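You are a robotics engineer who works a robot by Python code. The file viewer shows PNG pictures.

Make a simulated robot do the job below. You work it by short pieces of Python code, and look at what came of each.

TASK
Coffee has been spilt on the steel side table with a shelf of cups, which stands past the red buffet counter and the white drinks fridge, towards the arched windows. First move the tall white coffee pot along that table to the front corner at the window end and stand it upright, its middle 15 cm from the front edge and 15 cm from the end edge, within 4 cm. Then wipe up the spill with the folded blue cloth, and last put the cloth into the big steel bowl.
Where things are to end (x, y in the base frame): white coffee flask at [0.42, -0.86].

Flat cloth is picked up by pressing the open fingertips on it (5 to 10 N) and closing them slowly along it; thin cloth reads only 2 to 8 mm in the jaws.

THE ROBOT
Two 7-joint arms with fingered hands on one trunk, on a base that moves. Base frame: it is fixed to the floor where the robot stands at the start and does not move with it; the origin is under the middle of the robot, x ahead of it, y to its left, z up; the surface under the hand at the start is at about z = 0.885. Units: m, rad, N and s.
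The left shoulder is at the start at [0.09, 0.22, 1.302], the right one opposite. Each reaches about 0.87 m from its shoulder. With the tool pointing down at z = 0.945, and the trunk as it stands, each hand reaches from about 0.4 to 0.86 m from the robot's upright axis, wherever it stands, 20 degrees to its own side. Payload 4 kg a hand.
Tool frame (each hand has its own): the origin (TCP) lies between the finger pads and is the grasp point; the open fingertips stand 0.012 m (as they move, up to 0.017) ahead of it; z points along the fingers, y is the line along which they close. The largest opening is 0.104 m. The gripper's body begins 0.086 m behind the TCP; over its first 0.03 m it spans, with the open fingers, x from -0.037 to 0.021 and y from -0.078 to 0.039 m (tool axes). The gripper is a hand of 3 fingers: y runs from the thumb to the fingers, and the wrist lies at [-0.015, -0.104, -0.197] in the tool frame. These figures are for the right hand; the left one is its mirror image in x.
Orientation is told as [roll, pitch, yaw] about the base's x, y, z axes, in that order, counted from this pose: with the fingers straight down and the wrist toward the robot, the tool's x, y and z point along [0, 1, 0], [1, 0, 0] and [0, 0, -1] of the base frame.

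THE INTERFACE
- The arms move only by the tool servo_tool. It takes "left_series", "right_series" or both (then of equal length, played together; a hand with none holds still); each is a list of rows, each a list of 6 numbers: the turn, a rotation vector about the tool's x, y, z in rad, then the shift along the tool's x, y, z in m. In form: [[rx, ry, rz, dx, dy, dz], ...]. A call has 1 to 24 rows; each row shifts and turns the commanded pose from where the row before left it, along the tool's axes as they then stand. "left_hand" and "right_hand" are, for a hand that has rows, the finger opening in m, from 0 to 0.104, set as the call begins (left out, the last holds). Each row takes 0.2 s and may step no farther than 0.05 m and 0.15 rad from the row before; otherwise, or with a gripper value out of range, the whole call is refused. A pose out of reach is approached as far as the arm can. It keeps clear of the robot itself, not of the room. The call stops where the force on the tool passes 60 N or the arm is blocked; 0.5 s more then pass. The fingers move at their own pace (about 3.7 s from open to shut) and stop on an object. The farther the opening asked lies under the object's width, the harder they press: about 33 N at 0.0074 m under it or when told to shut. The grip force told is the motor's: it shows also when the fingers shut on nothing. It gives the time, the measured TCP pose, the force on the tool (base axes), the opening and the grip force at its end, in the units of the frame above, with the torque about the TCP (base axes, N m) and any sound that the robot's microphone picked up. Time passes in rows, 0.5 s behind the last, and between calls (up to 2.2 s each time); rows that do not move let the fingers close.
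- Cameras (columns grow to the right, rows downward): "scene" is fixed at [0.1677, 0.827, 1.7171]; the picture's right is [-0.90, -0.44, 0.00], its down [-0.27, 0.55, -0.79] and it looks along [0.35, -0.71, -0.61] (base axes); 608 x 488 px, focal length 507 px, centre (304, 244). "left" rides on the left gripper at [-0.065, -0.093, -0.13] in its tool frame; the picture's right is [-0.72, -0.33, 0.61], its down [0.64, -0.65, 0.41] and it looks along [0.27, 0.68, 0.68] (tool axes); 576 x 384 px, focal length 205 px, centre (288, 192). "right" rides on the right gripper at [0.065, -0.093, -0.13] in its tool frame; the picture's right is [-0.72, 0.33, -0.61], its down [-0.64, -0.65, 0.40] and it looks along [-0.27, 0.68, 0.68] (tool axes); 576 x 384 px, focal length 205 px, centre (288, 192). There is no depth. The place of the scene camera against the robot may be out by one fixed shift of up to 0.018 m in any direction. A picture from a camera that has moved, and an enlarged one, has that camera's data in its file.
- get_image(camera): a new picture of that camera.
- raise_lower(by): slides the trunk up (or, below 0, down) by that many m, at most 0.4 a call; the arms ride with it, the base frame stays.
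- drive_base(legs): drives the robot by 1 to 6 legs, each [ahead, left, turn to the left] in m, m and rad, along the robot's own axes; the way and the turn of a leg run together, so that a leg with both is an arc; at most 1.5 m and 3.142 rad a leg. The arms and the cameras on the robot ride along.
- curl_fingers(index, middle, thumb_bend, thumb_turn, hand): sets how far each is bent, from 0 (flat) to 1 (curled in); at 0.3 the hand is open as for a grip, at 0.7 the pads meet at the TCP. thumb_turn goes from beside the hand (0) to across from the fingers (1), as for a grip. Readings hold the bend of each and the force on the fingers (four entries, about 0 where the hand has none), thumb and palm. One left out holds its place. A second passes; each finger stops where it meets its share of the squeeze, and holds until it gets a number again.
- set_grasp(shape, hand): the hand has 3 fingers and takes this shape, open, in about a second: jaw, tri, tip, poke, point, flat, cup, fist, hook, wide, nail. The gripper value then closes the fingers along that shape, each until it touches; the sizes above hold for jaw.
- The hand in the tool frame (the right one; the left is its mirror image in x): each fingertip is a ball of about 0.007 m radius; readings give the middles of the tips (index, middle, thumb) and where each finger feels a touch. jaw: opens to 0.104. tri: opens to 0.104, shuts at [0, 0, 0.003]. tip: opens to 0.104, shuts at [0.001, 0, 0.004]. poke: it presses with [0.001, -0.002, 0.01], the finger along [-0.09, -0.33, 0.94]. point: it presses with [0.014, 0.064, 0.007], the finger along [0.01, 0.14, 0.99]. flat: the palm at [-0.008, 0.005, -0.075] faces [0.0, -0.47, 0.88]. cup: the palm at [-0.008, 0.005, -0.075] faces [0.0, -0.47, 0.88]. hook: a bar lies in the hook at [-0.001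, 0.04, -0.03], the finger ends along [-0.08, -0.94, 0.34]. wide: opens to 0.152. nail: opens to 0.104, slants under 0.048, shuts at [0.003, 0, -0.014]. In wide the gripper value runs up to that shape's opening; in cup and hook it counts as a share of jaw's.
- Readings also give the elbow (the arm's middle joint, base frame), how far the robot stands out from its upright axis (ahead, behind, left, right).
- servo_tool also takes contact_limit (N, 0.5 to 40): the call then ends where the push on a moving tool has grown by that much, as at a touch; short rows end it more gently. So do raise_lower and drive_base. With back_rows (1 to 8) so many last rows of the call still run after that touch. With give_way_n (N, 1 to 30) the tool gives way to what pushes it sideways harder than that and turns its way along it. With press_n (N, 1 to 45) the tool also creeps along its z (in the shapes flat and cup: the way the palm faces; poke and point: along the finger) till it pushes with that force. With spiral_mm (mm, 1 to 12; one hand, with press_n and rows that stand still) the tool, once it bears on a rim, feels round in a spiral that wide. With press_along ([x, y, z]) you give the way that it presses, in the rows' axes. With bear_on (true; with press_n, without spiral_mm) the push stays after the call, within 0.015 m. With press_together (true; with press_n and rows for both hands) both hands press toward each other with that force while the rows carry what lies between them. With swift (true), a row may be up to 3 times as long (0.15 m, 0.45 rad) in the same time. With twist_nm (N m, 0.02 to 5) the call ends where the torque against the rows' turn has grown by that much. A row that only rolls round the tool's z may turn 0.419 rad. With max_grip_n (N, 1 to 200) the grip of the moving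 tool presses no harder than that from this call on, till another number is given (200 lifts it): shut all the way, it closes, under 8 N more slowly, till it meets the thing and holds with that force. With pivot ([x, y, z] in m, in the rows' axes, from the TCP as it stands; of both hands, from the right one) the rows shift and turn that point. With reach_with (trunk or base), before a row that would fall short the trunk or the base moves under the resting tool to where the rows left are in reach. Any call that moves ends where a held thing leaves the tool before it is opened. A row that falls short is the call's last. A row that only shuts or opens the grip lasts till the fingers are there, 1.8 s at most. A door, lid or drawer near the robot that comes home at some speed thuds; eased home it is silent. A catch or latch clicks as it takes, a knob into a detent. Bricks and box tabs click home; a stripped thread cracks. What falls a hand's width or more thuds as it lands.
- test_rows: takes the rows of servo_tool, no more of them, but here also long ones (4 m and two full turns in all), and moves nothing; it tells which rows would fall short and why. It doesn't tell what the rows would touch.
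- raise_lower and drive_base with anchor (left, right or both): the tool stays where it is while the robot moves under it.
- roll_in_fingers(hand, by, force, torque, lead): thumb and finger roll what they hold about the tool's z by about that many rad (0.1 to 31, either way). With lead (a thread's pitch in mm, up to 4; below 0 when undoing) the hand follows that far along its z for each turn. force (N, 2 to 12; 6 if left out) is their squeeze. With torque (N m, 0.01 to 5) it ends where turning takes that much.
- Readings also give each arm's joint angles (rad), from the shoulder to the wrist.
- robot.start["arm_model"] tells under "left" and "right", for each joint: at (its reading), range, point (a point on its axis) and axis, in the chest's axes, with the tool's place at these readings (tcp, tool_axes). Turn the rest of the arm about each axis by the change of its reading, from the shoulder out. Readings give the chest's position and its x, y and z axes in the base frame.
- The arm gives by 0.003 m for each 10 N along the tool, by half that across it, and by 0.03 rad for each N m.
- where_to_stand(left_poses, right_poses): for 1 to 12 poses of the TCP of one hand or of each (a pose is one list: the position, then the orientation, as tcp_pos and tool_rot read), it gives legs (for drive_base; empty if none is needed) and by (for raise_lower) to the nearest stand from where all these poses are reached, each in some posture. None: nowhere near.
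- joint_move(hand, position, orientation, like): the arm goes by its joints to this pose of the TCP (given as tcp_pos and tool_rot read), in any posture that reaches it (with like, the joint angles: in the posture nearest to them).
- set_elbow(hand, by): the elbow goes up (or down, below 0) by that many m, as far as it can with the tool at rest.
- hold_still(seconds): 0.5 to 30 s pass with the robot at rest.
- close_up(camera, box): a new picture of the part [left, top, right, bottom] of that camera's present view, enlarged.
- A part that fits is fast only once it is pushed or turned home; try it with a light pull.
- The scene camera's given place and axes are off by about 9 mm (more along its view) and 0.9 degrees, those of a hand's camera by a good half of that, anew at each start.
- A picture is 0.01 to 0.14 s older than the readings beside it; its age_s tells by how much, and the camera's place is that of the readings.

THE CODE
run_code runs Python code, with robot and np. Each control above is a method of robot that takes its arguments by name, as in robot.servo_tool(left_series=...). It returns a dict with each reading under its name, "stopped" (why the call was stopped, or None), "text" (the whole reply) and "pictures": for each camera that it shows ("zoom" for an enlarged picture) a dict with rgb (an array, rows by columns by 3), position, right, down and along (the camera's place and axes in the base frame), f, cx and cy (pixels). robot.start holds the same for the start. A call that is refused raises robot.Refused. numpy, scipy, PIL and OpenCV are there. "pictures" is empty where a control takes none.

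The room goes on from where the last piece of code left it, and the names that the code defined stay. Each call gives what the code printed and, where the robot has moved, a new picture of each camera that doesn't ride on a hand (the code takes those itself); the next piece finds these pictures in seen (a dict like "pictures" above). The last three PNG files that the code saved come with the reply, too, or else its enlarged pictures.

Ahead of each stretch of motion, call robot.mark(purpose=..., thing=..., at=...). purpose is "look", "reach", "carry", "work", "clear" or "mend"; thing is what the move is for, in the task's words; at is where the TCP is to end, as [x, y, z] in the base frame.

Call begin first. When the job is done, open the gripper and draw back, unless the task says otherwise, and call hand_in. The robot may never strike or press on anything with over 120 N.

Request:
begin()

```text
The code runs in /workdir/runs/start0.
t: 0.0
left_tcp_pos: [0.5987, 0.0339, 1.3033]
left_tool_rot: [0.003, 0.002, -0.001]
left_ft_force: [0.4, 0.4, 0.4]
left_ft_torque: [0.03, 0.01, 0.0]
left_grip_width: 0.1037
left_grasp_force: 0.1
left_shape: jaw
left_bend: [0.3, 0.3, 0.3, 0.97]
left_finger forces: [0.0, 0.1, 0.0, 0.0, 0.1, 0.0]
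left_fingertips: [[-0.0054, 0.0581, 0.0026], [0.0107, 0.0594, 0.0039], [0.0008, -0.0591, 0.0018]]
left_joint angles: [1.419, 0.543, -0.557, 1.653, 0.852, -1.984, 0.963]
left_elbow: [0.4058, 0.2856, 1.2997]
right_tcp_pos: [0.4597, -0.4038, 1.2479]
right_tool_rot: [0.003, 0.0, -0.001]
right_ft_force: [-0.1, -0.7, 0.0]
right_ft_torque: [0.01, -0.02, -0.01]
right_grip_width: 0.1034
right_grasp_force: 0.1
right_shape: jaw
right_bend: [0.3, 0.3, 0.3, 0.97]
right_finger forces: [0.1, 0.0, 0.0, 0.0, 0.1, 0.0]
right_fingertips: [[0.0051, 0.0577, 0.003], [-0.011, 0.059, 0.0033], [-0.0004, -0.0591, 0.0019]]
right_joint angles: [0.38, 1.18, 0.443, 2.094, 1.255, -1.888, 0.426]
right_elbow: [0.1758, -0.5178, 1.2004]
trunk travel left (down, up): [-0.701, 0.239]
robot x, y, heading: [0.0013, -0.0024, 0.003]
stands out: [0.675, 0.305, 0.358, 0.597]
chest position: [0.0035, -0.0025, 1.2845]
chest axes: [[1.0, 0.0, -0.0025], [0.0, 1.0, 0.0015], [0.0025, -0.0015, 1.0]]
at 0 s; pictures: scene
```

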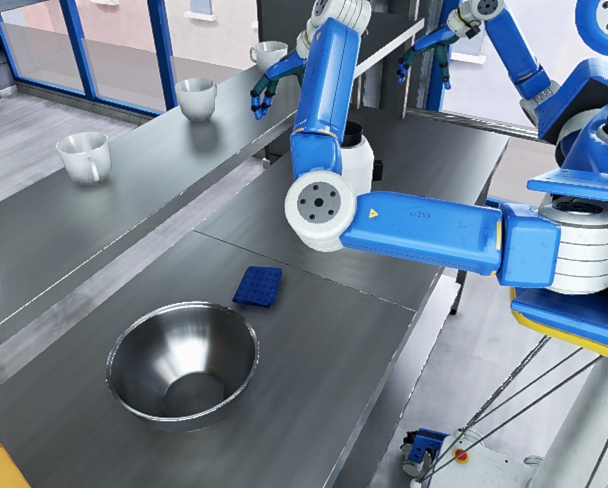

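```python
from PIL import Image
print(robot.start.keys())
print(robot.start['arm_model'])
P={}
for c in ['scene','left','right']:
    r=robot.get_image(camera=c)
    p=r['pictures'][c]; P[c]=p
    print(c,{k:v for k,v in p.items() if k!='rgb'})
    im=Image.fromarray(p['rgb']); im=im.resize((im.width*2,im.height*2),Image.LANCZOS); im.save(c+'.png')
```

```text
dict_keys(['stopped', 'text', 't', 'left_tcp_pos', 'left_tool_rot', 'left_ft_force', 'left_ft_torque', 'left_grip_width', 'left_grasp_force', 'left_shape', 'left_bend', 'left_finger forces', 'left_fingertips', 'left_joint angles', 'left_elbow', 'right_tcp_pos', 'right_tool_rot', 'right_ft_force', 'right_ft_torque', 'right_grip_width', 'right_grasp_force', 'right_shape', 'right_bend', 'right_finger forces', 'right_fingertips', 'right_joint angles', 'right_elbow', 'trunk travel left (down, up)', 'robot x, y, heading', 'stands out', 'chest position', 'chest axes', 'pictures', 'arm_model'])
{'left': {'at': [1.41895, 0.5428, -0.55641, 1.6523, 0.8519, -1.98357, 0.96342], 'range': [[-1.15192, 2.96706], [-0.40143, 2.56563], [-2.56563, 2.56563], [0.03491, 2.51327], [-2.86234, 2.86234], [-2.00713, 2.00713], [-3.00197, 3.00197]], 'point': [[0.0668, 0.157, 0.0008], [0.0872, 0.2218, 0.0175], [0.1793, 0.248, 0.0111], [0.4018, 0.2873, 0.015], [0.4489, 0.2167, 0.0798], [0.4867, 0.0533, 0.2185], [0.5199, 0.0533, 0.1747]], 'axis': [[0.0007, -0.9558, -0.294], [0.1489, -0.2907, 0.9452], [-0.9597, -0.273, 0.0673], [0.1239, -0.6252, -0.7705], [-0.1735, 0.7509, -0.6372], [-0.6537, -0.5718, -0.4958], [-0.6051, 0.0015, 0.7961]], 'slides': [False, False, False, False, False, False, False], 'tcp': [0.5919, 0.0379, 0.0217], 'tool_axes': [[-0.0001, 1.0, -0.0019], [1.0, 0.0001, 0.0041], [0.0041, -0.0019, -1.0]]}, 'right': {'at': [0.38031, 1.18037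, 0.44401, 2.09387, 1.25454, -1.88827, 0.42638], 'range': [[-1.15192, 2.96706], [-0.40143, 2.56563], [-2.56563, 2.56563], [0.03491, 2.51327], [-2.86234, 2.86234], [-2.00713, 2.00713], [-3.00197, 3.00197]], 'point': [[0.0668, -0.153, 0.0013], [0.0744, -0.2226, 0.0028], [0.0972, -0.3101, -0.0294], [0.1718, -0.5165, -0.0835], [0.2398, -0.5008, -0.0028], [0.3486, -0.415, 0.1649], [0.3819, -0.415, 0.1211]], 'axis': [[-0.0007, -0.9549, 0.297], [-0.9277, -0.1102, -0.3568], [0.2372, -0.9118, -0.3351], [-0.6589, -0.4045, 0.6342], [0.4999, 0.3946, 0.771], [0.3294, -0.9099, 0.2521], [0.6049, -0.0016, -0.7963]], 'slides': [False, False, False, False, False, False, False], 'tcp': [0.4538, -0.4003, -0.0319], 'tool_axes': [[0.0, 1.0, -0.0021], [1.0, 0.0, 0.0039], [0.0039, -0.0021, -1.0]]}}
scene {'position': array([0.1677, 0.827 , 1.7171]), 'right': array([-0.8974, -0.4411,  0.    ]), 'down': array([-0.2709,  0.5511, -0.7893]), 'along': array([ 0.3482, -0.7083, -0.614 ]), 'f': 506.7, 'cx': 304.0, 'cy': 244.0, 'age_s': 0.067}
left {'position': array([ 0.5047, -0.0311,  1.4333]), 'right': array([-0.3267, -0.7186, -0.6139]), 'down': array([-0.6541,  0.6408, -0.402 ]), 'along': array([ 0.6822,  0.2701, -0.6794]), 'f': 205.3, 'cx': 288.0, 'cy': 192.0, 'age_s': 0.036}
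right {'position': array([ 0.3659, -0.3379,  1.3779]), 'right': array([ 0.3276, -0.7192,  0.6128]), 'down': array([-0.6531, -0.6411, -0.4031]), 'along': array([ 0.6827, -0.2682, -0.6796]), 'f': 205.3, 'cx': 288.0, 'cy': 192.0, 'age_s': 0.041}
at 0 s; pictures: scene.png, left.png, right.png
```

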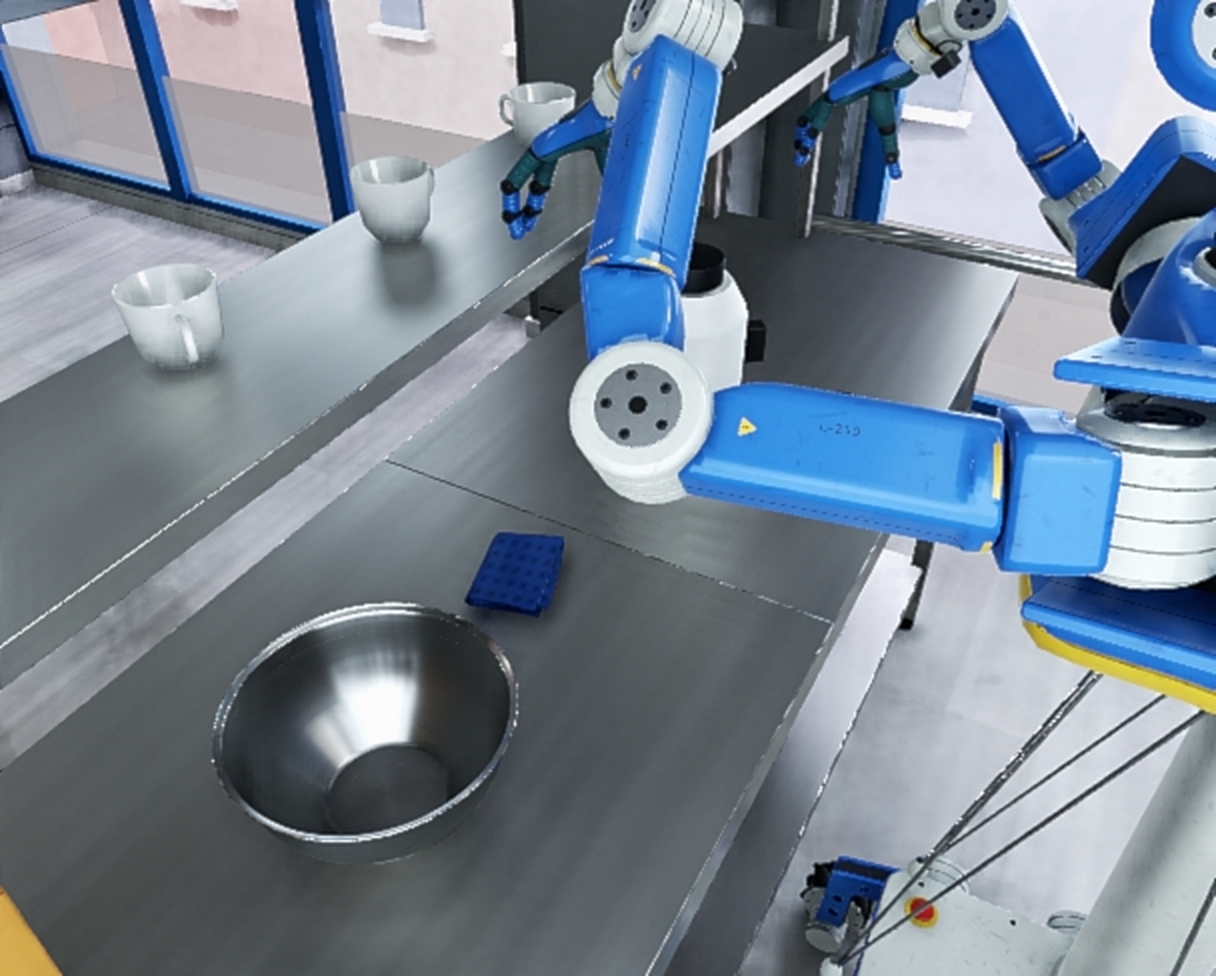

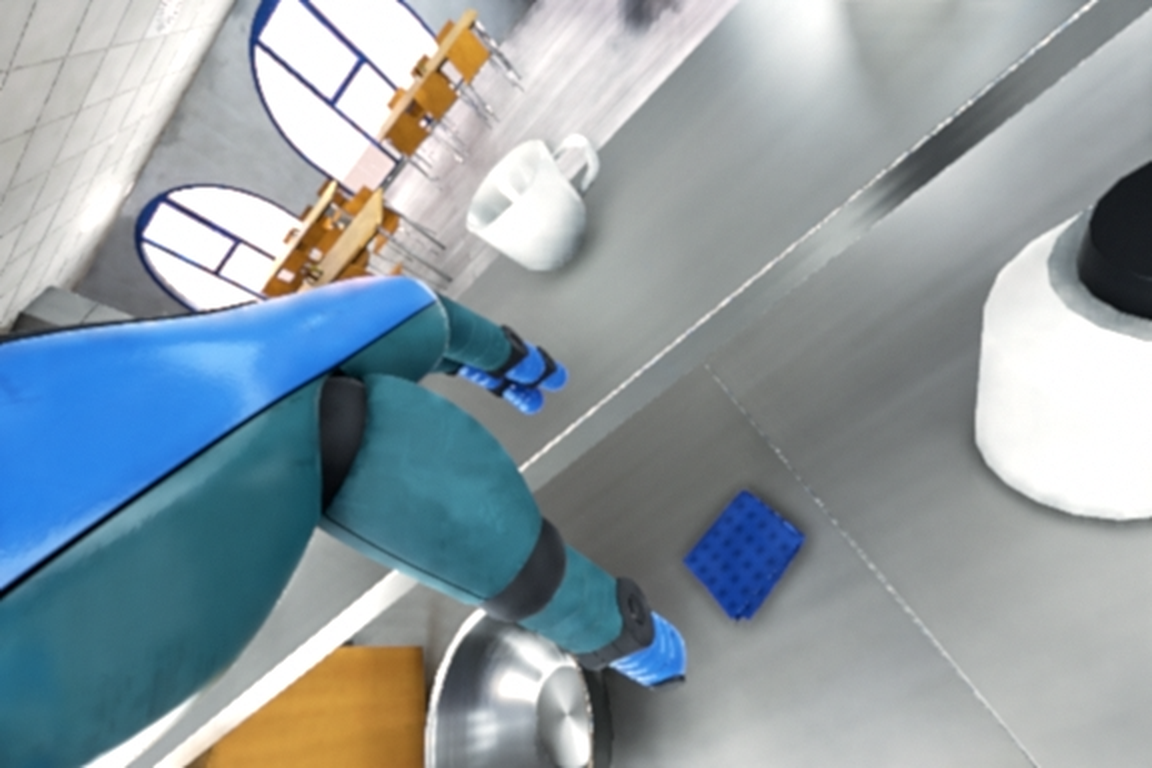

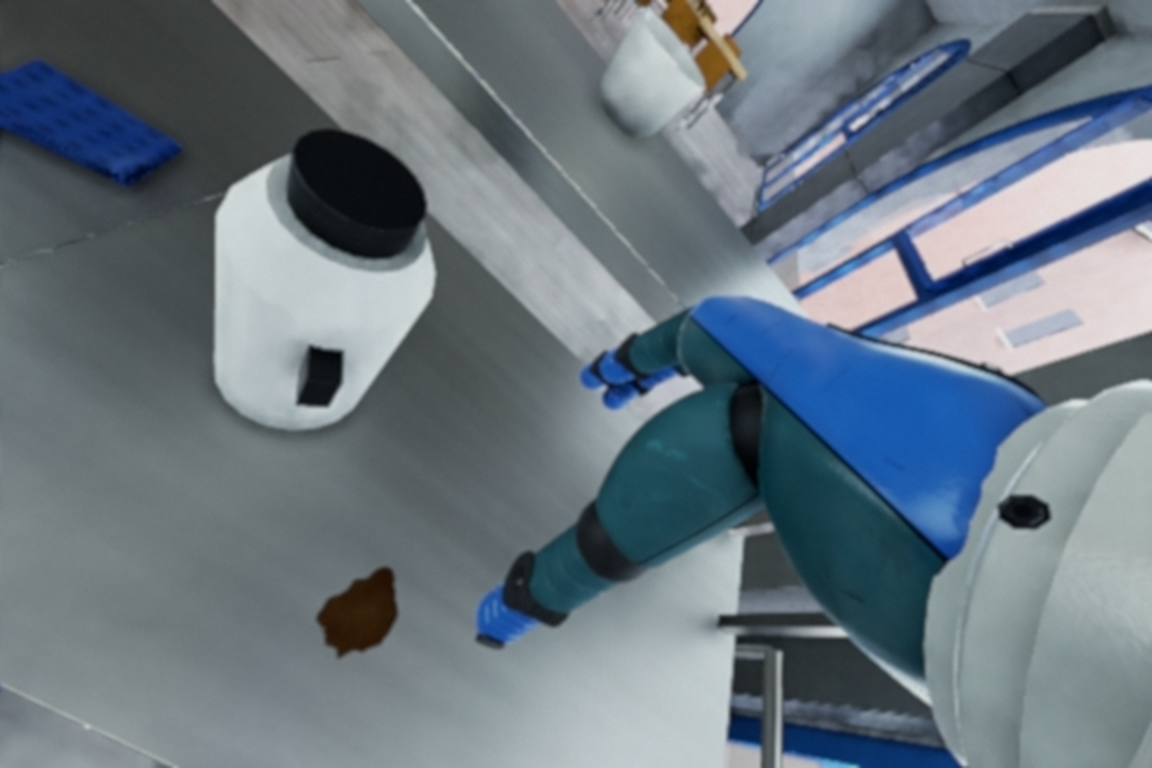

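```python
def ray(p,u,v):
    d=p['along']+p['right']*(u-p['cx'])/p['f']+p['down']*(v-p['cy'])/p['f']
    return np.array(p['position']),d/np.linalg.norm(d)
def onz(p,u,v,z=0.885):
    o,d=ray(p,u,v); return o+d*(z-o[2])/d[2]
def proj(p,X):
    X=np.asarray(X,float)-p['position']
    z=X@p['along']
    return np.stack([p['cx']+p['f']*(X@p['right'])/z,p['cy']+p['f']*(X@p['down'])/z],-1)
def tri(obs):
    A=np.zeros((3,3));b=np.zeros(3)
    for p,u,v in obs:
        o,d=ray(p,u,v);M=np.eye(3)-np.outer(d,d);A+=M;b+=M@o
    X=np.linalg.solve(A,b)
    return X,[np.linalg.norm(np.cross(X-ray(p,u,v)[0],ray(p,u,v)[1])) for p,u,v in obs]
np.set_printoptions(precision=4,suppress=True)
Z={}
def zoom(c,box,name):
    r=robot.close_up(camera=c,box=box); p=r['pictures']['zoom']; Z[name]=p
    Image.fromarray(p['rgb']).save(name+'.png'); print(name,p['rgb'].shape,p['f'],p['cx'],p['cy']); return p
zoom('right',[80,50,260,230],'z1')
zoom('left',[436,60,576,280],'z2')
zoom('scene',[310,100,410,200],'z3')
for n,(c,u,v) in {'spill':('right',358/2,612/2),'clothL':('left',744/2,555/2),'clothS':('scene',516/2,575/2),'cornerS':('scene',1018/2,275/2),'frontS':('scene',832/2,622/2),'front2':('scene',648/2,975/2),'seamback':('scene',388/2,461/2),'seambackL':('left',706/2,365/2),'frontR':('right',0,685/2),'frontR2':('right',175/2,766/2),'endR':('right',738/2,600/2),'endR2':('right',728/2,760/2),'post':('right',720/2,622/2),'postS':('scene',806/2,236/2),'bowlbot':('scene',388/2,795/2)}.items():
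    print(n,onz(P[c],u,v))
```

```text
z1 (384, 576, 3) 438.1 539.7 302.9
z2 (384, 576, 3) 358.4 73.3 230.4
z3 (488, 608, 3) 2472.6 30.7 702.7
spill [ 0.4245 -0.4351  0.885 ]
clothL [0.6426 0.0902 0.885 ]
clothS [0.6637 0.0691 0.885 ]
cornerS [ 0.2458 -1.0348  0.885 ]
frontS [ 0.2998 -0.022   0.885 ]
front2 [0.3207 0.4409 0.885 ]
seamback [ 0.9398 -0.0532  0.885 ]
seambackL [ 0.8952 -0.0228  0.885 ]
frontR [ 0.2972 -0.2652  0.885 ]
frontR2 [ 0.2929 -0.3863  0.885 ]
endR [ 0.7211 -1.0123  0.885 ]
endR2 [ 0.4894 -1.0105  0.885 ]
post [ 0.6617 -0.9675  0.885 ]
postS [ 0.6462 -1.0286  0.885 ]
bowlbot [0.6173 0.3924 0.885 ]
at 0 s; pictures: z1.png, z2.png, z3.png
```

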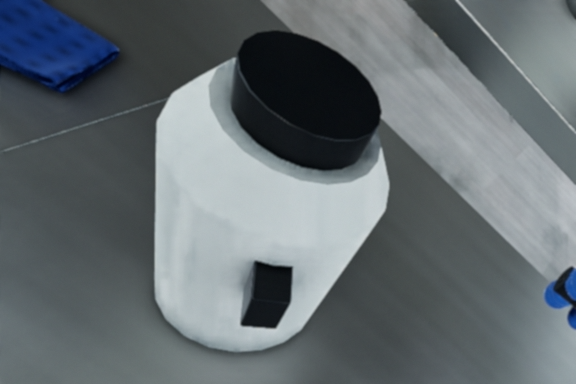

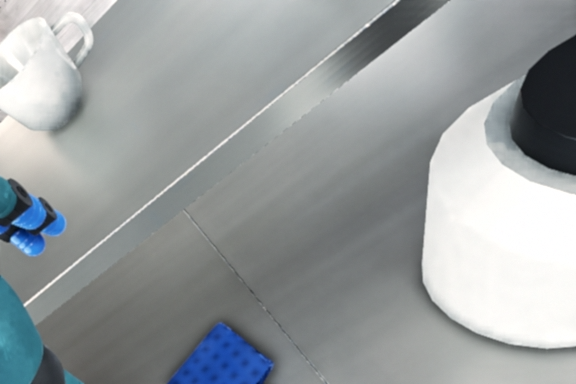

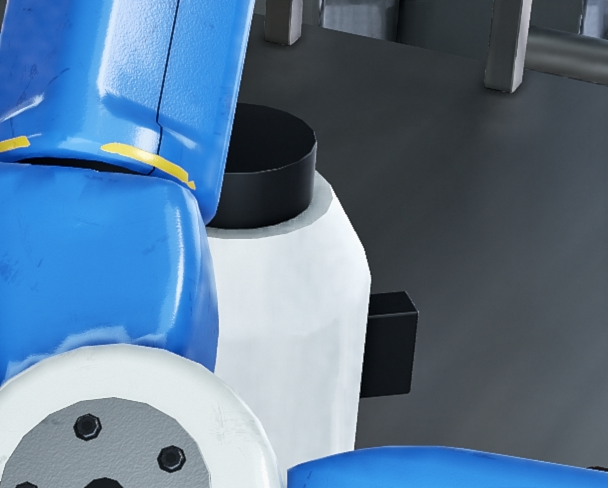

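```python
from scipy.optimize import least_squares
import cv2
def circ(pts):
    pts=np.array(pts)[:,:2]
    r=least_squares(lambda q:np.linalg.norm(pts-q[:2],axis=1)-q[2],[*pts.mean(0),0.05]); return r.x,np.abs(r.fun).max()
z1=Z['z1'];z2=Z['z2'];z3=Z['z3']
bot1=[(156,300),(165,321),(185,338),(210,348),(240,351),(268,348),(290,340)]
print('bot R',circ([onz(z1,*q) for q in bot1]))
bot2=[(423,280),(432,302),(452,321),(482,336),(520,346),(560,348)]
print('bot L',circ([onz(z2,*q) for q in bot2]))
lid1=[(238,58),(245,39),(268,31),(300,35),(335,50),(365,75),(381,105),(376,128),(355,139),(325,137),(290,124),(258,99),(242,75)]
lid3=[(240,103),(275,108),(303,121),(316,141),(303,160),(270,170),(230,172)]
for z in [1.08,1.10,1.12,1.14,1.16,1.18]:
    print(z,circ([onz(z1,*q,z) for q in lid1]),circ([onz(z3,*q,z) for q in lid3]))
zoom('right',[135,55,225,145],'z4')
zoom('left',[506,70,576,180],'z5')
zoom('scene',[220,250,300,320],'z6')
```

```text
bot R (array([ 0.5862, -0.2278,  0.0705]), np.float64(0.0012399056525543017))
bot L (array([ 0.5748, -0.225 ,  0.0681]), np.float64(0.0004601433610617045))
1.08 (array([ 0.6823, -0.181 ,  0.056 ]), np.float64(0.0008413071126502566)) (array([ 0.6613, -0.4536,  0.0478]), np.float64(0.0008470206223332444))
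1.1 (array([ 0.661 , -0.1915,  0.0522]), np.float64(0.0007848245953744129)) (array([ 0.6458, -0.4134,  0.0463]), np.float64(0.0008204307428420904))
1.12 (array([ 0.6398, -0.2021,  0.0485]), np.float64(0.0007283420781791852)) (array([ 0.6303, -0.3732,  0.0448]), np.float64(0.0007938408635201344))
1.14 (array([ 0.6185, -0.2126,  0.0447]), np.float64(0.0006718595608567607)) (array([ 0.6148, -0.333 ,  0.0433]), np.float64(0.0007672509838969749))
1.16 (array([ 0.5973, -0.2231,  0.0409]), np.float64(0.0006153770436838832)) (array([ 0.5993, -0.2928,  0.0418]), np.float64(0.0007406611044170966))
1.18 (array([ 0.5761, -0.2337,  0.0372]), np.float64(0.0005588945263479903)) (array([ 0.5838, -0.2526,  0.0403]), np.float64(0.0007140712247006784))
z4 (384, 576, 3) 876.1 748.8 584.5
z5 (384, 576, 3) 716.8 -429.4 425.9
z6 (488, 608, 3) 3532.3 610.7 -41.8
at 0 s; pictures: z4.png, z5.png, z6.png
```

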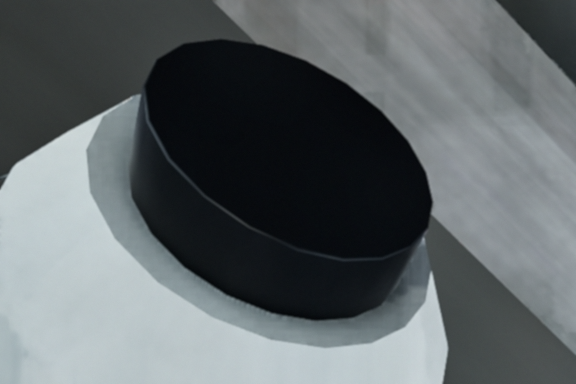

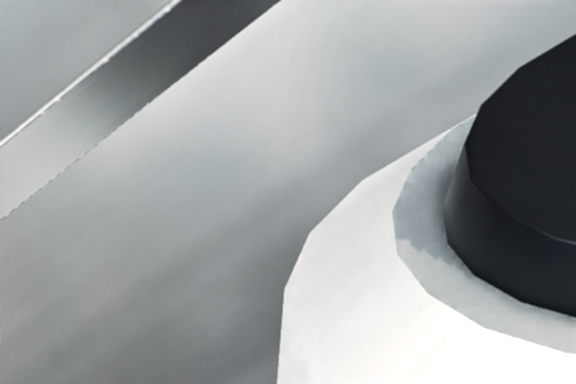

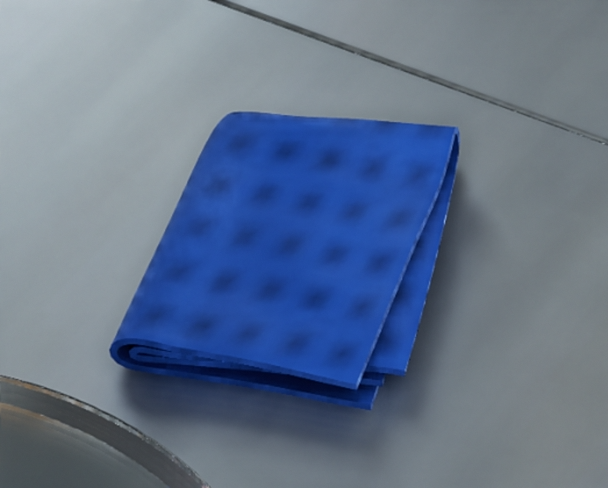

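```python
def plane(p,a,b):
    o,d1=ray(p,*a);_,d2=ray(p,*b);n=np.cross(d1,d2);n/=np.linalg.norm(n);return n,n@o
pl=[plane(P['left'],(260,235),(548.5,0)),plane(P['right'],(204,0),(340,151)),plane(P['scene'],(0,324),(295,112.5))]
print(pl)
for y in [0.2,0,-0.2,-0.4]:
    for i,j in [(0,1),(0,2),(1,2)]:
        A=np.array([pl[i][0],pl[j][0],[0,1,0]]);print(y,i,j,np.linalg.solve(A,[pl[i][1],pl[j][1],y]))
z4=Z['z4'];z5=Z['z5'];z6=Z['z6']
lid4=[(143,90),(155,62),(184,43),(225,40),(270,48),(320,68),(365,97),(402,132),(424,170),(432,205),(423,237),(392,257),(346,259),(292,246),(243,222),(200,190),(168,157),(149,123)]
lid5=[(576,35),(520,66),(480,105),(466,145),(472,180),(497,210),(535,232),(575,243)]
lb4=[(131,188),(142,222),(168,255),(210,285),(258,307),(308,319),(353,317),(385,301)]
lb5=[(445,215),(450,246),(472,275),(520,301),(574,315)]
sh4=[(101,113),(87,150),(90,196),(118,245),(160,287),(215,319),(275,340),(331,347),(380,340),(415,318),(431,285)]
sh5=[(415,165),(393,210),(398,254),(428,294),(486,328),(570,351)]
for z in np.arange(1.13,1.19,0.01):
    print(round(z,3),'top',circ([onz(z4,*q,z) for q in lid4])[0],circ([onz(z5,*q,z) for q in lid5])[0],'lidbot',circ([onz(z4,*q,z) for q in lb4])[0],circ([onz(z5,*q,z) for q in lb5])[0],'sh',circ([onz(z4,*q,z) for q in sh4])[0],circ([onz(z5,*q,z) for q in sh5])[0])
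zoom('left',[330,235,414,320],'z7')
zoom('right',[0,15,110,110],'z8')
zoom('scene',[380,0,530,150],'z9')
```

```text
[(array([-0.7633,  0.0223, -0.6457]), np.float64(-1.311360296696171)), (array([-0.4386,  0.0181, -0.8985]), np.float64(-1.4046462093485899)), (array([-0.6503,  0.0332, -0.759 ]), np.float64(-1.38479157946093))]
0.2 0 1 [0.678  0.2    1.2364]
0.2 0 2 [0.6288 0.2    1.2946]
0.2 1 2 [0.7215 0.2    1.2152]
0 0 1 [0.6739 0.     1.2344]
0 0 2 [0.6345 0.     1.281 ]
0 1 2 [0.7087 0.     1.2174]
-0.2 0 1 [ 0.6697 -0.2     1.2324]
-0.2 0 2 [ 0.6402 -0.2     1.2673]
-0.2 1 2 [ 0.6958 -0.2     1.2196]
-0.4 0 1 [ 0.6656 -0.4     1.2304]
-0.4 0 2 [ 0.6459 -0.4     1.2537]
-0.4 1 2 [ 0.683  -0.4     1.2219]
1.13 top [ 0.629  -0.2074  0.0468] [ 0.5936 -0.267   0.0466] lidbot [ 0.5964 -0.2231  0.0414] [ 0.5849 -0.2377  0.0375] sh [ 0.5964 -0.2231  0.0522] [ 0.5841 -0.2415  0.052 ]
1.14 top [ 0.6183 -0.2126  0.0449] [ 0.5907 -0.2592  0.0451] lidbot [ 0.5871 -0.2278  0.0397] [ 0.5822 -0.2309  0.0363] sh [ 0.5871 -0.2277  0.0501] [ 0.5814 -0.2345  0.0503]
1.15 top [ 0.6077 -0.2179  0.043 ] [ 0.5878 -0.2514  0.0435] lidbot [ 0.5778 -0.2324  0.038 ] [ 0.5796 -0.2241  0.0351] sh [ 0.5778 -0.2324  0.048 ] [ 0.5788 -0.2276  0.0486]
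1.16 top [ 0.5971 -0.2232  0.0411] [ 0.5848 -0.2436  0.042 ] lidbot [ 0.5685 -0.237   0.0364] [ 0.5769 -0.2173  0.0338] sh [ 0.5685 -0.237   0.0459] [ 0.5762 -0.2207  0.0469]
1.17 top [ 0.5865 -0.2284  0.0392] [ 0.5819 -0.2359  0.0405] lidbot [ 0.5592 -0.2417  0.0347] [ 0.5743 -0.2105  0.0326] sh [ 0.5592 -0.2416  0.0437] [ 0.5736 -0.2137  0.0452]
1.18 top [ 0.5759 -0.2337  0.0374] [ 0.579  -0.2281  0.0389] lidbot [ 0.5499 -0.2463  0.033 ] [ 0.5716 -0.2037  0.0313] sh [ 0.5499 -0.2463  0.0416] [ 0.571  -0.2068  0.0434]
1.19 top [ 0.5653 -0.239   0.0355] [ 0.576  -0.2203  0.0374] lidbot [ 0.5406 -0.2509  0.0314] [ 0.569  -0.1968  0.0301] sh [ 0.5406 -0.2509  0.0395] [ 0.5684 -0.1998  0.0417]
z7 (384, 576, 3) 927.7 -91.5 -194.3
z8 (384, 576, 3) 830.0 1164.1 715.5
z9 (488, 608, 3) 1648.4 -187.3 793.8
at 0 s; pictures: z7.png, z8.png, z9.png
```

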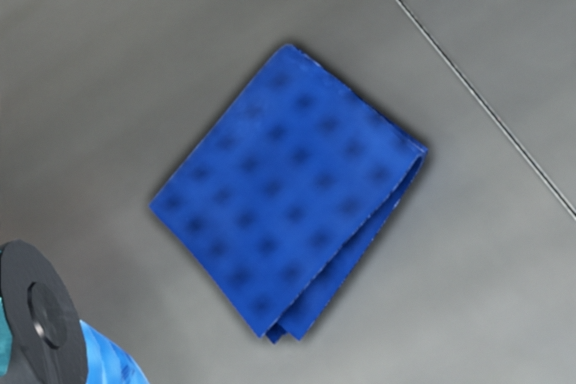

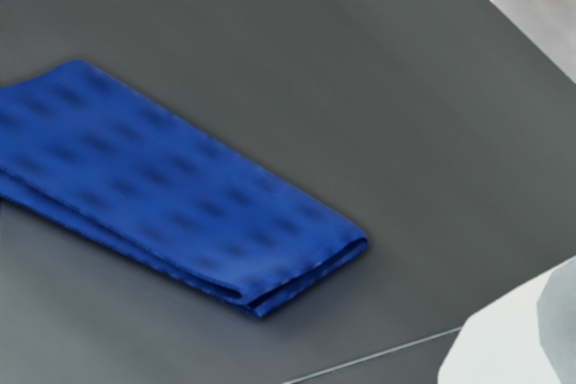

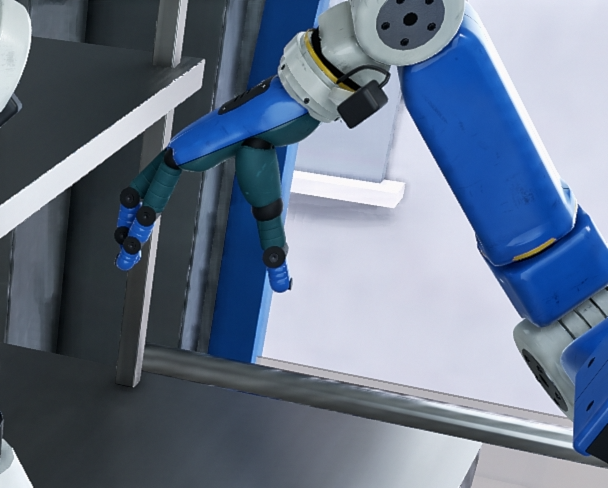

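```python
from scipy.spatial.transform import Rotation as Rot, Slerp
from scipy.interpolate import PchipInterpolator
R0=np.array([[0,1,0],[1,0,0],[0,0,-1.]]).T
def Rof(rpy): return Rot.from_euler('xyz',rpy).as_matrix()@R0
S=dict(robot.start)
def upd(r,show=('left','right')):
    S.update({k:v for k,v in r.items() if k!='pictures'})
    print('t',r.get('t'),'stopped',r.get('stopped'),'base',r.get('robot x, y, heading'),'chest',r.get('chest position'))
    for h in show:
        print(h,{k[len(h)+1:]:v for k,v in r.items() if k.startswith(h+'_')})
    for k in r:
        if 'sound' in k or 'heard' in k: print(k,r[k])
    return r
def cur(h): return np.array(list(S[h+'_tcp_pos'])+list(S[h+'_tool_rot']),float)
def rows_of(poses):
    out=[]
    for a,b in zip(poses[:-1],poses[1:]):
        Ra,Rb=Rof(a[3:]),Rof(b[3:])
        out.append([*Rot.from_matrix(Ra.T@Rb).as_rotvec(),*(Ra.T@(b[:3]-a[:3]))])
    return [[float(x) for x in r] for r in out]
def path(wps,n,ease=0.3):
    W=np.array(wps,float)
    d=np.maximum(np.linalg.norm(np.diff(W[:,:3],axis=0),axis=1),np.linalg.norm(np.diff(W[:,3:],axis=0),axis=1)/3)
    s=np.r_[0,np.cumsum(d)];f=PchipInterpolator(s,W)
    t=(np.arange(n)+0.5)/n
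    v=np.minimum(1,np.minimum(t,1-t)/ease) if ease>0 else np.ones(n)
    u=np.r_[0,np.cumsum(v)];u=u/u[-1]*s[-1]
    return f(u)
def chk(rows):
    a=np.array(rows);print('n',len(a),'max turn',np.linalg.norm(a[:,:3],axis=1).max().round(3),'max step',np.linalg.norm(a[:,3:],axis=1).max().round(4))
D=np.deg2rad
for yaw in [-45,-55]:
    ps=path([cur('right'),[0.578,-0.231,1.215,0,0,D(yaw)],[0.58,-0.231,1.165,0,0,D(yaw)],[0.58,-0.231,1.2,0,0,D(yaw)],[0.42,-0.62,1.2,0,0,D(yaw)],[0.42,-0.86,1.17,0,0,D(yaw-15)]],24,0)
    print(robot.test_rows(right_series=rows_of(ps))['text'])
print(robot.where_to_stand(left_poses=[[0.645,0.09,0.895,0,0,0],[0.425,-0.5,0.895,0,0,D(-45)],[0.37,-0.38,0.895,0,0,D(-45)],[0.6,0.4,1.05,0,0,0]],right_poses=[[0.42,-0.86,1.165,0,0,D(-50)]])['text'])
print('wheel',onz(P['scene'],403,462,0.05),onz(P['scene'],415,432,0.15),'leg',onz(P['scene'],453,314,0.0),'lowshelf',onz(P['scene'],457,287,0.2))
zoom('scene',[360,270,608,488],'z10')
```

```text
every row is in reach
right fingertips at the last pose, as now bent (base frame): [[0.454, -0.906, 1.171], [0.439, -0.916, 1.17], [0.39, -0.808, 1.172]]
every row is in reach
right fingertips at the last pose, as now bent (base frame): [[0.445, -0.912, 1.171], [0.429, -0.919, 1.17], [0.399, -0.804, 1.171]]
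legs: [[0.0, -0.15, 0.0], [0.0, 0.0, -0.262]]
by: 0.0
wheel [ 0.2662 -0.1474  0.05  ] [ 0.256  -0.2106  0.15  ] leg [ 0.279  -0.9823  0.    ] lowshelf [ 0.2885 -0.9435  0.2   ]
z10 (488, 608, 3) 1134.2 -72.5 -58.2
at 0 s; pictures: scene, z10.png
```

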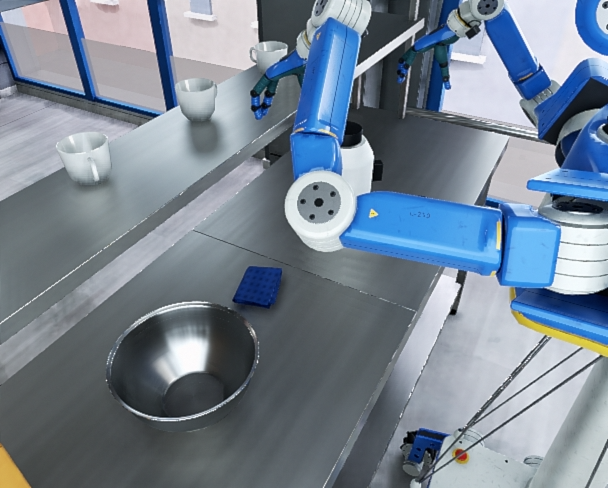

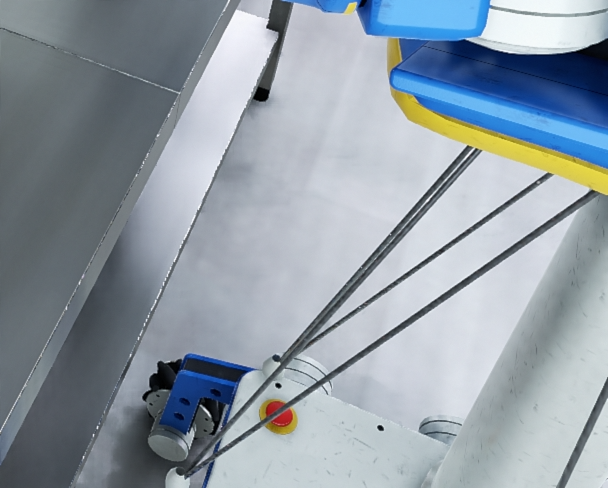

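```python
def snap(c,name=None,scale=2):
    p=robot.get_image(camera=c)['pictures'][c]
    if name:
        Z[name]=p
        im=Image.fromarray(p['rgb']); im.resize((im.width*scale,im.height*scale),Image.LANCZOS).save(name+'.png')
    return p
robot.mark(purpose='reach',thing='tall white coffee pot',at=[0.58,-0.231,1.165])
ps=path([cur('right'),[0.545,-0.27,1.235,0,0,D(-42)],[0.576,-0.232,1.208,0,0,D(-52)]],11)
rows=rows_of(ps);chk(rows)
r=upd(robot.servo_tool(right_series=rows,right_hand=0.104),['right'])
snap('right','r1');snap('left','l1');
```

```text
n 11 max turn 0.117 max step 0.0295
t 3.2 stopped None base [0.0013, -0.0024, 0.003] chest [0.0043, -0.0017, 1.285]
right {'tcp_pos': [0.577, -0.232, 1.2084], 'tool_rot': [-0.004, -0.001, -0.902], 'ft_force': [-0.7, -0.3, 0.3], 'ft_torque': [-0.02, 0.02, 0.02], 'grip_width': 0.1038, 'grasp_force': 0.0, 'shape': 'jaw', 'bend': [0.3, 0.3, 0.3, 0.97], 'finger forces': [0.1, 0.0, 0.1, 0.0, 0.1, 0.0], 'fingertips': [[0.0051, 0.0577, 0.003], [-0.011, 0.059, 0.0033], [-0.0004, -0.0591, 0.0019]], 'joint angles': [1.459, 1.11, -1.073, 1.89, 1.145, -1.962, 1.843], 'elbow': [0.3286, -0.4293, 1.353]}
at 3 s; pictures: scene, r1.png, l1.png
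```

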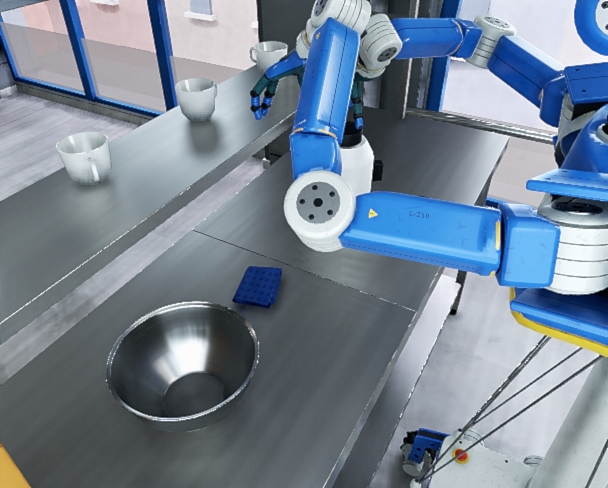

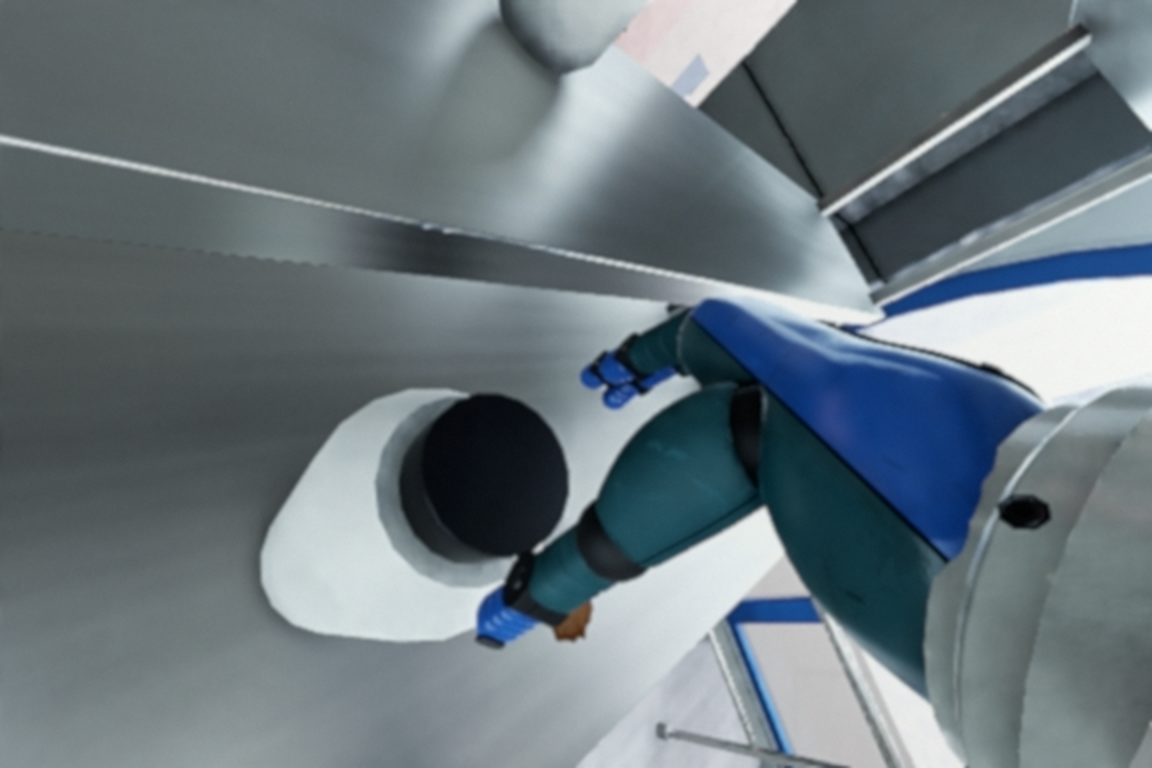

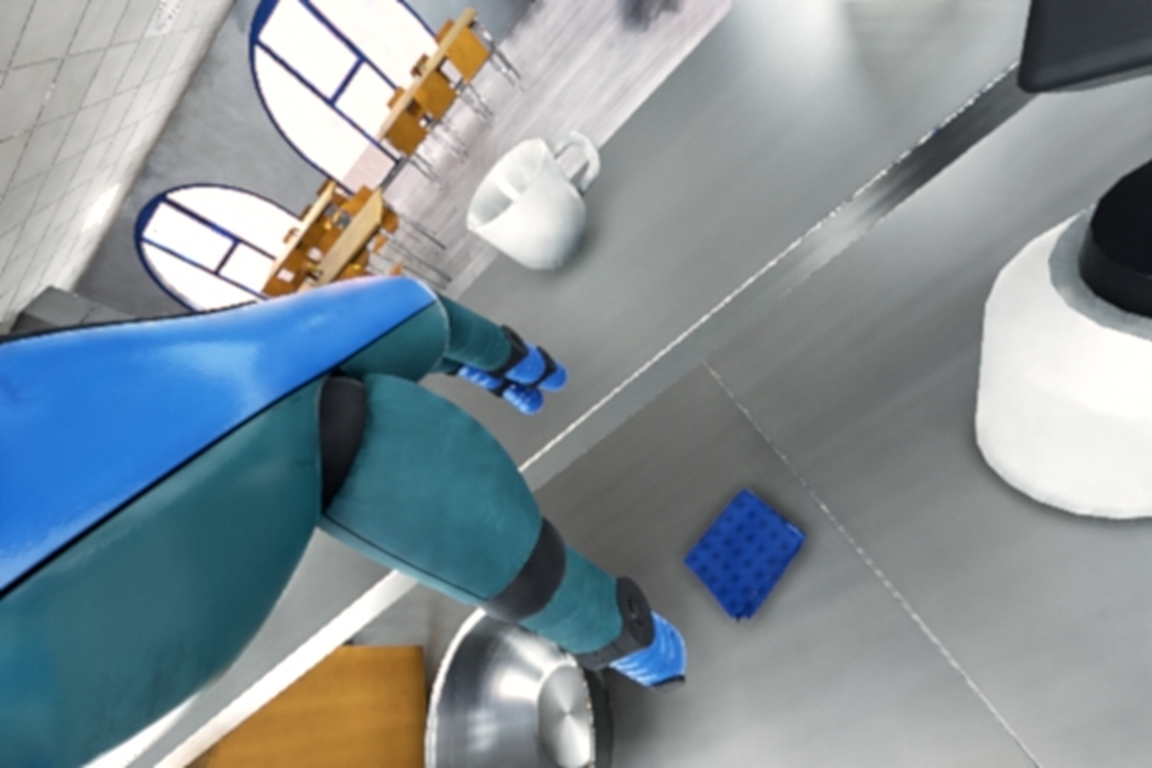

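```python
from PIL import ImageDraw
p=zoom('right',[180,165,360,330],'z11')
def ring(c,r,z,n=60): 
    a=np.linspace(0,2*np.pi,n);return np.c_[c[0]+r*np.cos(a),c[1]+r*np.sin(a),np.full(n,z)]
def tips(h):
    c=cur(h);return c[:3]+np.array(S[h+'_fingertips'])@Rof(c[3:]).T
def overlay(p,name,lines=(),pts=(),scale=2):
    im=Image.fromarray(p['rgb']); im=im.resize((im.width*scale,im.height*scale),Image.LANCZOS);d=ImageDraw.Draw(im)
    for L in lines: d.line([tuple(q) for q in proj(p,L)*scale],fill=(255,0,0))
    for q in pts:
        u,v=proj(p,q)*scale;d.ellipse([u-3,v-3,u+3,v+3],fill=(255,255,0))
    im.save(name+'.png')
c=(0.58,-0.231)
overlay(p,'z11',[ring(c,0.0385,1.176),ring(c,0.0385,1.146),ring(c,0.049,1.146)],tips('right'))
a=plane(Z['r1'],(0,70),(360,142.5));b=pl[1]
for y in [0.1,-0.2]:
    print(np.linalg.solve(np.array([a[0],b[0],[0,1,0]]),[a[1],b[1],y]))
print(circ([onz(Z['r1'],u/2,v/2) for u,v in [(268,530),(261,560),(264,590),(275,612),(296,628)]]))
print(onz(Z['r1'],578/2,765/2),onz(Z['r1'],780/2,560/2))
```

```text
z11 (384, 576, 3) 477.9 329.9 62.8
[0.6751 0.1    1.2358]
[ 0.6591 -0.2     1.2376]
(array([ 0.5846, -0.2296,  0.0743]), np.float64(0.00048645431811274176))
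[ 0.2934 -0.3763  0.885 ] [ 0.2676 -0.9526  0.885 ]
at 3 s; pictures: z11.png
```

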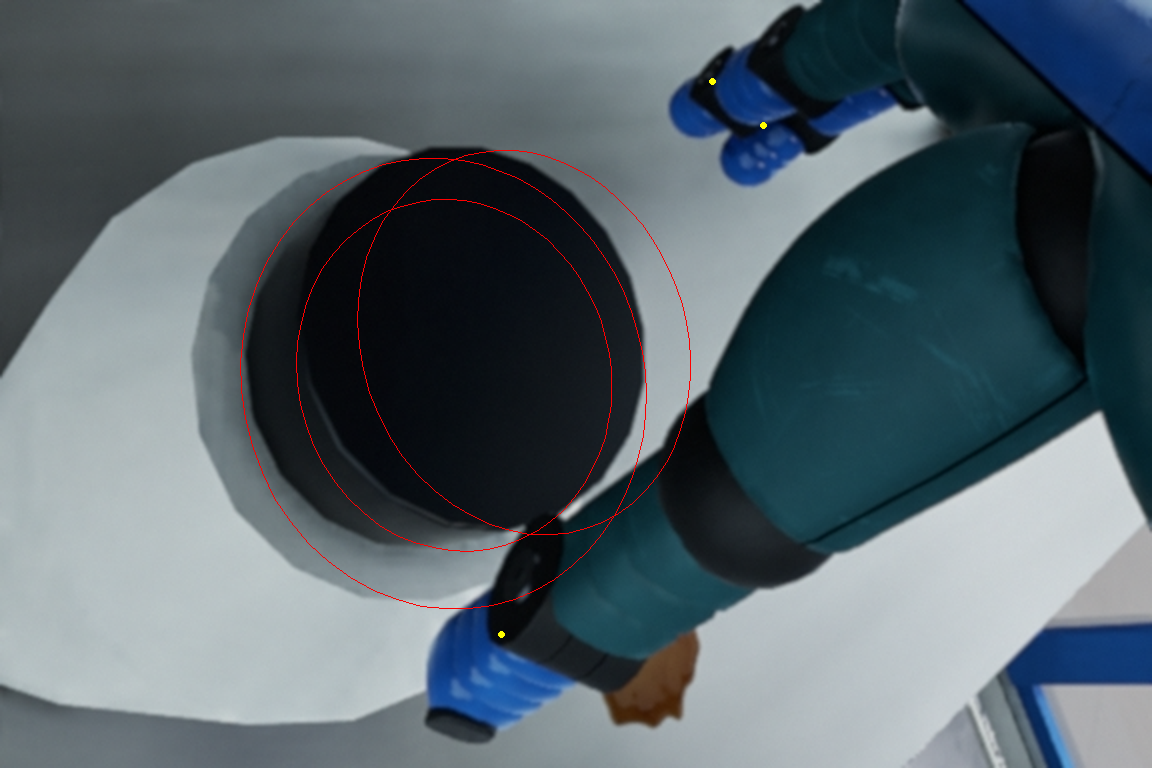

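```python
z11=Z['z11']
H=lambda L:[(u/2,v/2) for u,v in L]
lid11=H([(420,149),(482,148),(545,171),(598,216),(632,282),(645,352),(636,424),(604,482),(505,529),(445,523),(386,492),(338,441),(309,375),(303,305),(322,232),(364,178)])
lb11=H([(262,285),(247,350),(253,418),(281,477),(327,521),(385,544)])
sh11=H([(305,176),(246,216),(207,279),(192,355),(200,437),(235,511),(294,568),(366,597)])
def corr(p,e):
    A=np.array([p['right'],p['down'],p['along']]).T
    q=dict(p);q['position']=p['position']+A@e[:3];B=A@Rot.from_rotvec(e[3:]).as_matrix()
    q['right'],q['down'],q['along']=B.T;return q
botr1=H([(268,530),(261,560),(264,590),(275,612),(296,628)])
tipR=tips('right')
def res(x,wt):
    eR,eL,eS=x[:6],x[6:12],x[12:18];cx,cy,zt,zb,rl,rs,rb,z0=x[18:26];c=np.array([cx,cy]);o=[]
    def add(p,e,pts,z,r,s):
        q=corr(p,e)
        for uv in pts:o.append((np.linalg.norm(onz(q,*uv,z)[:2]-c)-r)/s)
    add(z4,eR,lid4,zt,rl,.0008);add(z4,eR,lb4,zb,rl,.0008);add(z4,eR,sh4,zb,rs,.0008);add(z1,eR,bot1,z0,rb,.002)
    add(z11,eR,lid11,zt,rl,.0006);add(z11,eR,lb11,zb,rl,.0006);add(z11,eR,sh11,zb,rs,.0006);add(Z['r1'],eR,botr1,z0,rb,.002)
    add(z5,eL,lid5,zt,rl,.0008);add(z5,eL,lb5,zb,rl,.0008);add(z5,eL,sh5,zb,rs,.0008);add(z2,eL,bot2,z0,rb,.002)
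    add(z3,eS,lid3,zt,rl,.0015)
    for e,s,a in [(eR,.003,.005),(eL,.003,.005),(eS,.008,.01)]: o+=list(e[:3]/s)+list(e[3:]/a)
    o.append((z0-.885)/.003)
    q=corr(z11,eR)
    o+=list(wt*(proj(q,tipR[0])-[346.5,55])/4)+list(wt*(proj(q,tipR[1])-[372.5,80])/4)
    return np.array(o)
for wt in [0,1]:
    r=least_squares(res,np.r_[np.zeros(18),.58,-.228,1.172,1.142,.039,.05,.07,.885],args=(wt,),x_scale=0.01)
    print(wt,r.cost,'\n',r.x[:6],r.x[6:12],r.x[12:18],'\n',r.x[18:])
    print(proj(corr(z11,r.x[:6]),tipR)*2)
X=r.x
```

```text
0 24.207029143692214 
 [ 0.0031 -0.005  -0.0042  0.0002 -0.0026 -0.0083] [-0.0009  0.001   0.0083  0.0041 -0.0058 -0.0056] [-0.0042  0.0047  0.001  -0.0077 -0.0071 -0.0024] 
 [ 0.5869 -0.2252  1.1749  1.145   0.0392  0.0496  0.071   0.8843]
[[700.1273 105.2165]
 [750.2404 147.7291]
 [482.8511 652.6113]]
1 25.06744705228331 
 [ 0.004  -0.0061 -0.0044 -0.0001 -0.0016 -0.0082] [-0.0011 -0.0002  0.0078  0.0044 -0.0056 -0.0062] [-0.0042  0.0036  0.0011 -0.0071 -0.0073 -0.0025] 
 [ 0.5874 -0.2256  1.1766  1.1467  0.0391  0.0494  0.0703  0.8849]
[[695.1368 110.0332]
 [745.3    152.3722]
 [475.8979 659.6254]]
at 3 s; pictures: none, as the robot has not moved
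```

```python
eR,eL,eS=X[:6],X[6:12],X[12:18]
y=D(-52)
ps=path([cur('right'),[0.587,-0.2255,1.193,0,0,y],[0.588,-0.2247,1.18,0,0,y],[0.588,-0.2247,1.165,0,0,y]],6)
rows=rows_of(ps);chk(rows)
r=upd(robot.servo_tool(right_series=rows,contact_limit=6),['right'])
if r['stopped'] is None:
    r=upd(robot.servo_tool(right_series=[[0]*6]*2,right_hand=0.06),['right'])
snap('right','r2');snap('left','l2');
```

```text
n 6 max turn 0.004 max step 0.0114
t 5.8 stopped None base [0.0013, -0.0024, 0.003] chest [0.0044, -0.0017, 1.2847]
right {'tcp_pos': [0.5865, -0.224, 1.1666], 'tool_rot': [0.001, -0.001, -0.915], 'ft_force': [0.3, 0.7, 0.0], 'ft_torque': [0.0, -0.01, -0.04], 'grip_width': 0.1038, 'grasp_force': 0.1, 'shape': 'jaw', 'bend': [0.3, 0.3, 0.3, 0.97], 'finger forces': [0.1, 0.0, 0.0, 0.0, 0.0, 0.0], 'fingertips': [[0.0051, 0.0577, 0.003], [-0.011, 0.059, 0.0033], [-0.0004, -0.0591, 0.0019]], 'joint angles': [1.499, 1.098, -1.248, 1.881, 1.141, -1.836, 1.93], 'elbow': [0.3364, -0.4191, 1.3584]}
t 7.0 stopped None base [0.0013, -0.0024, 0.003] chest [0.0044, -0.0019, 1.2847]
right {'tcp_pos': [0.5864, -0.2243, 1.1669], 'tool_rot': [0.004, 0.0, -0.913], 'ft_force': [-1.0, 0.8, 1.6], 'mean force': [0.39, -0.53, 0.15], 'ft_torque': [0.04, 0.04, 0.07], 'grip_width': 0.0768, 'grasp_force': 33.0, 'shape': 'jaw', 'bend': [0.41, 0.41, 0.42, 0.99], 'finger forces': [18.9, 9.2, 0.1, 0.0, 28.3, 0.1], 'fingertips': [[0.0068, 0.0447, 0.0039], [-0.0105, 0.0436, 0.0037], [0.0003, -0.0419, 0.0045]], 'touch': [[0.0058, 0.0407, 0.0042], [-0.0104, 0.0399, 0.0045], [0.0003, -0.038, 0.004]], 'joint angles': [1.497, 1.1, -1.246, 1.881, 1.143, -1.834, 1.929], 'elbow': [0.3314, -0.4228, 1.3565]}
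at 7 s; pictures: scene, r2.png, l2.png
```

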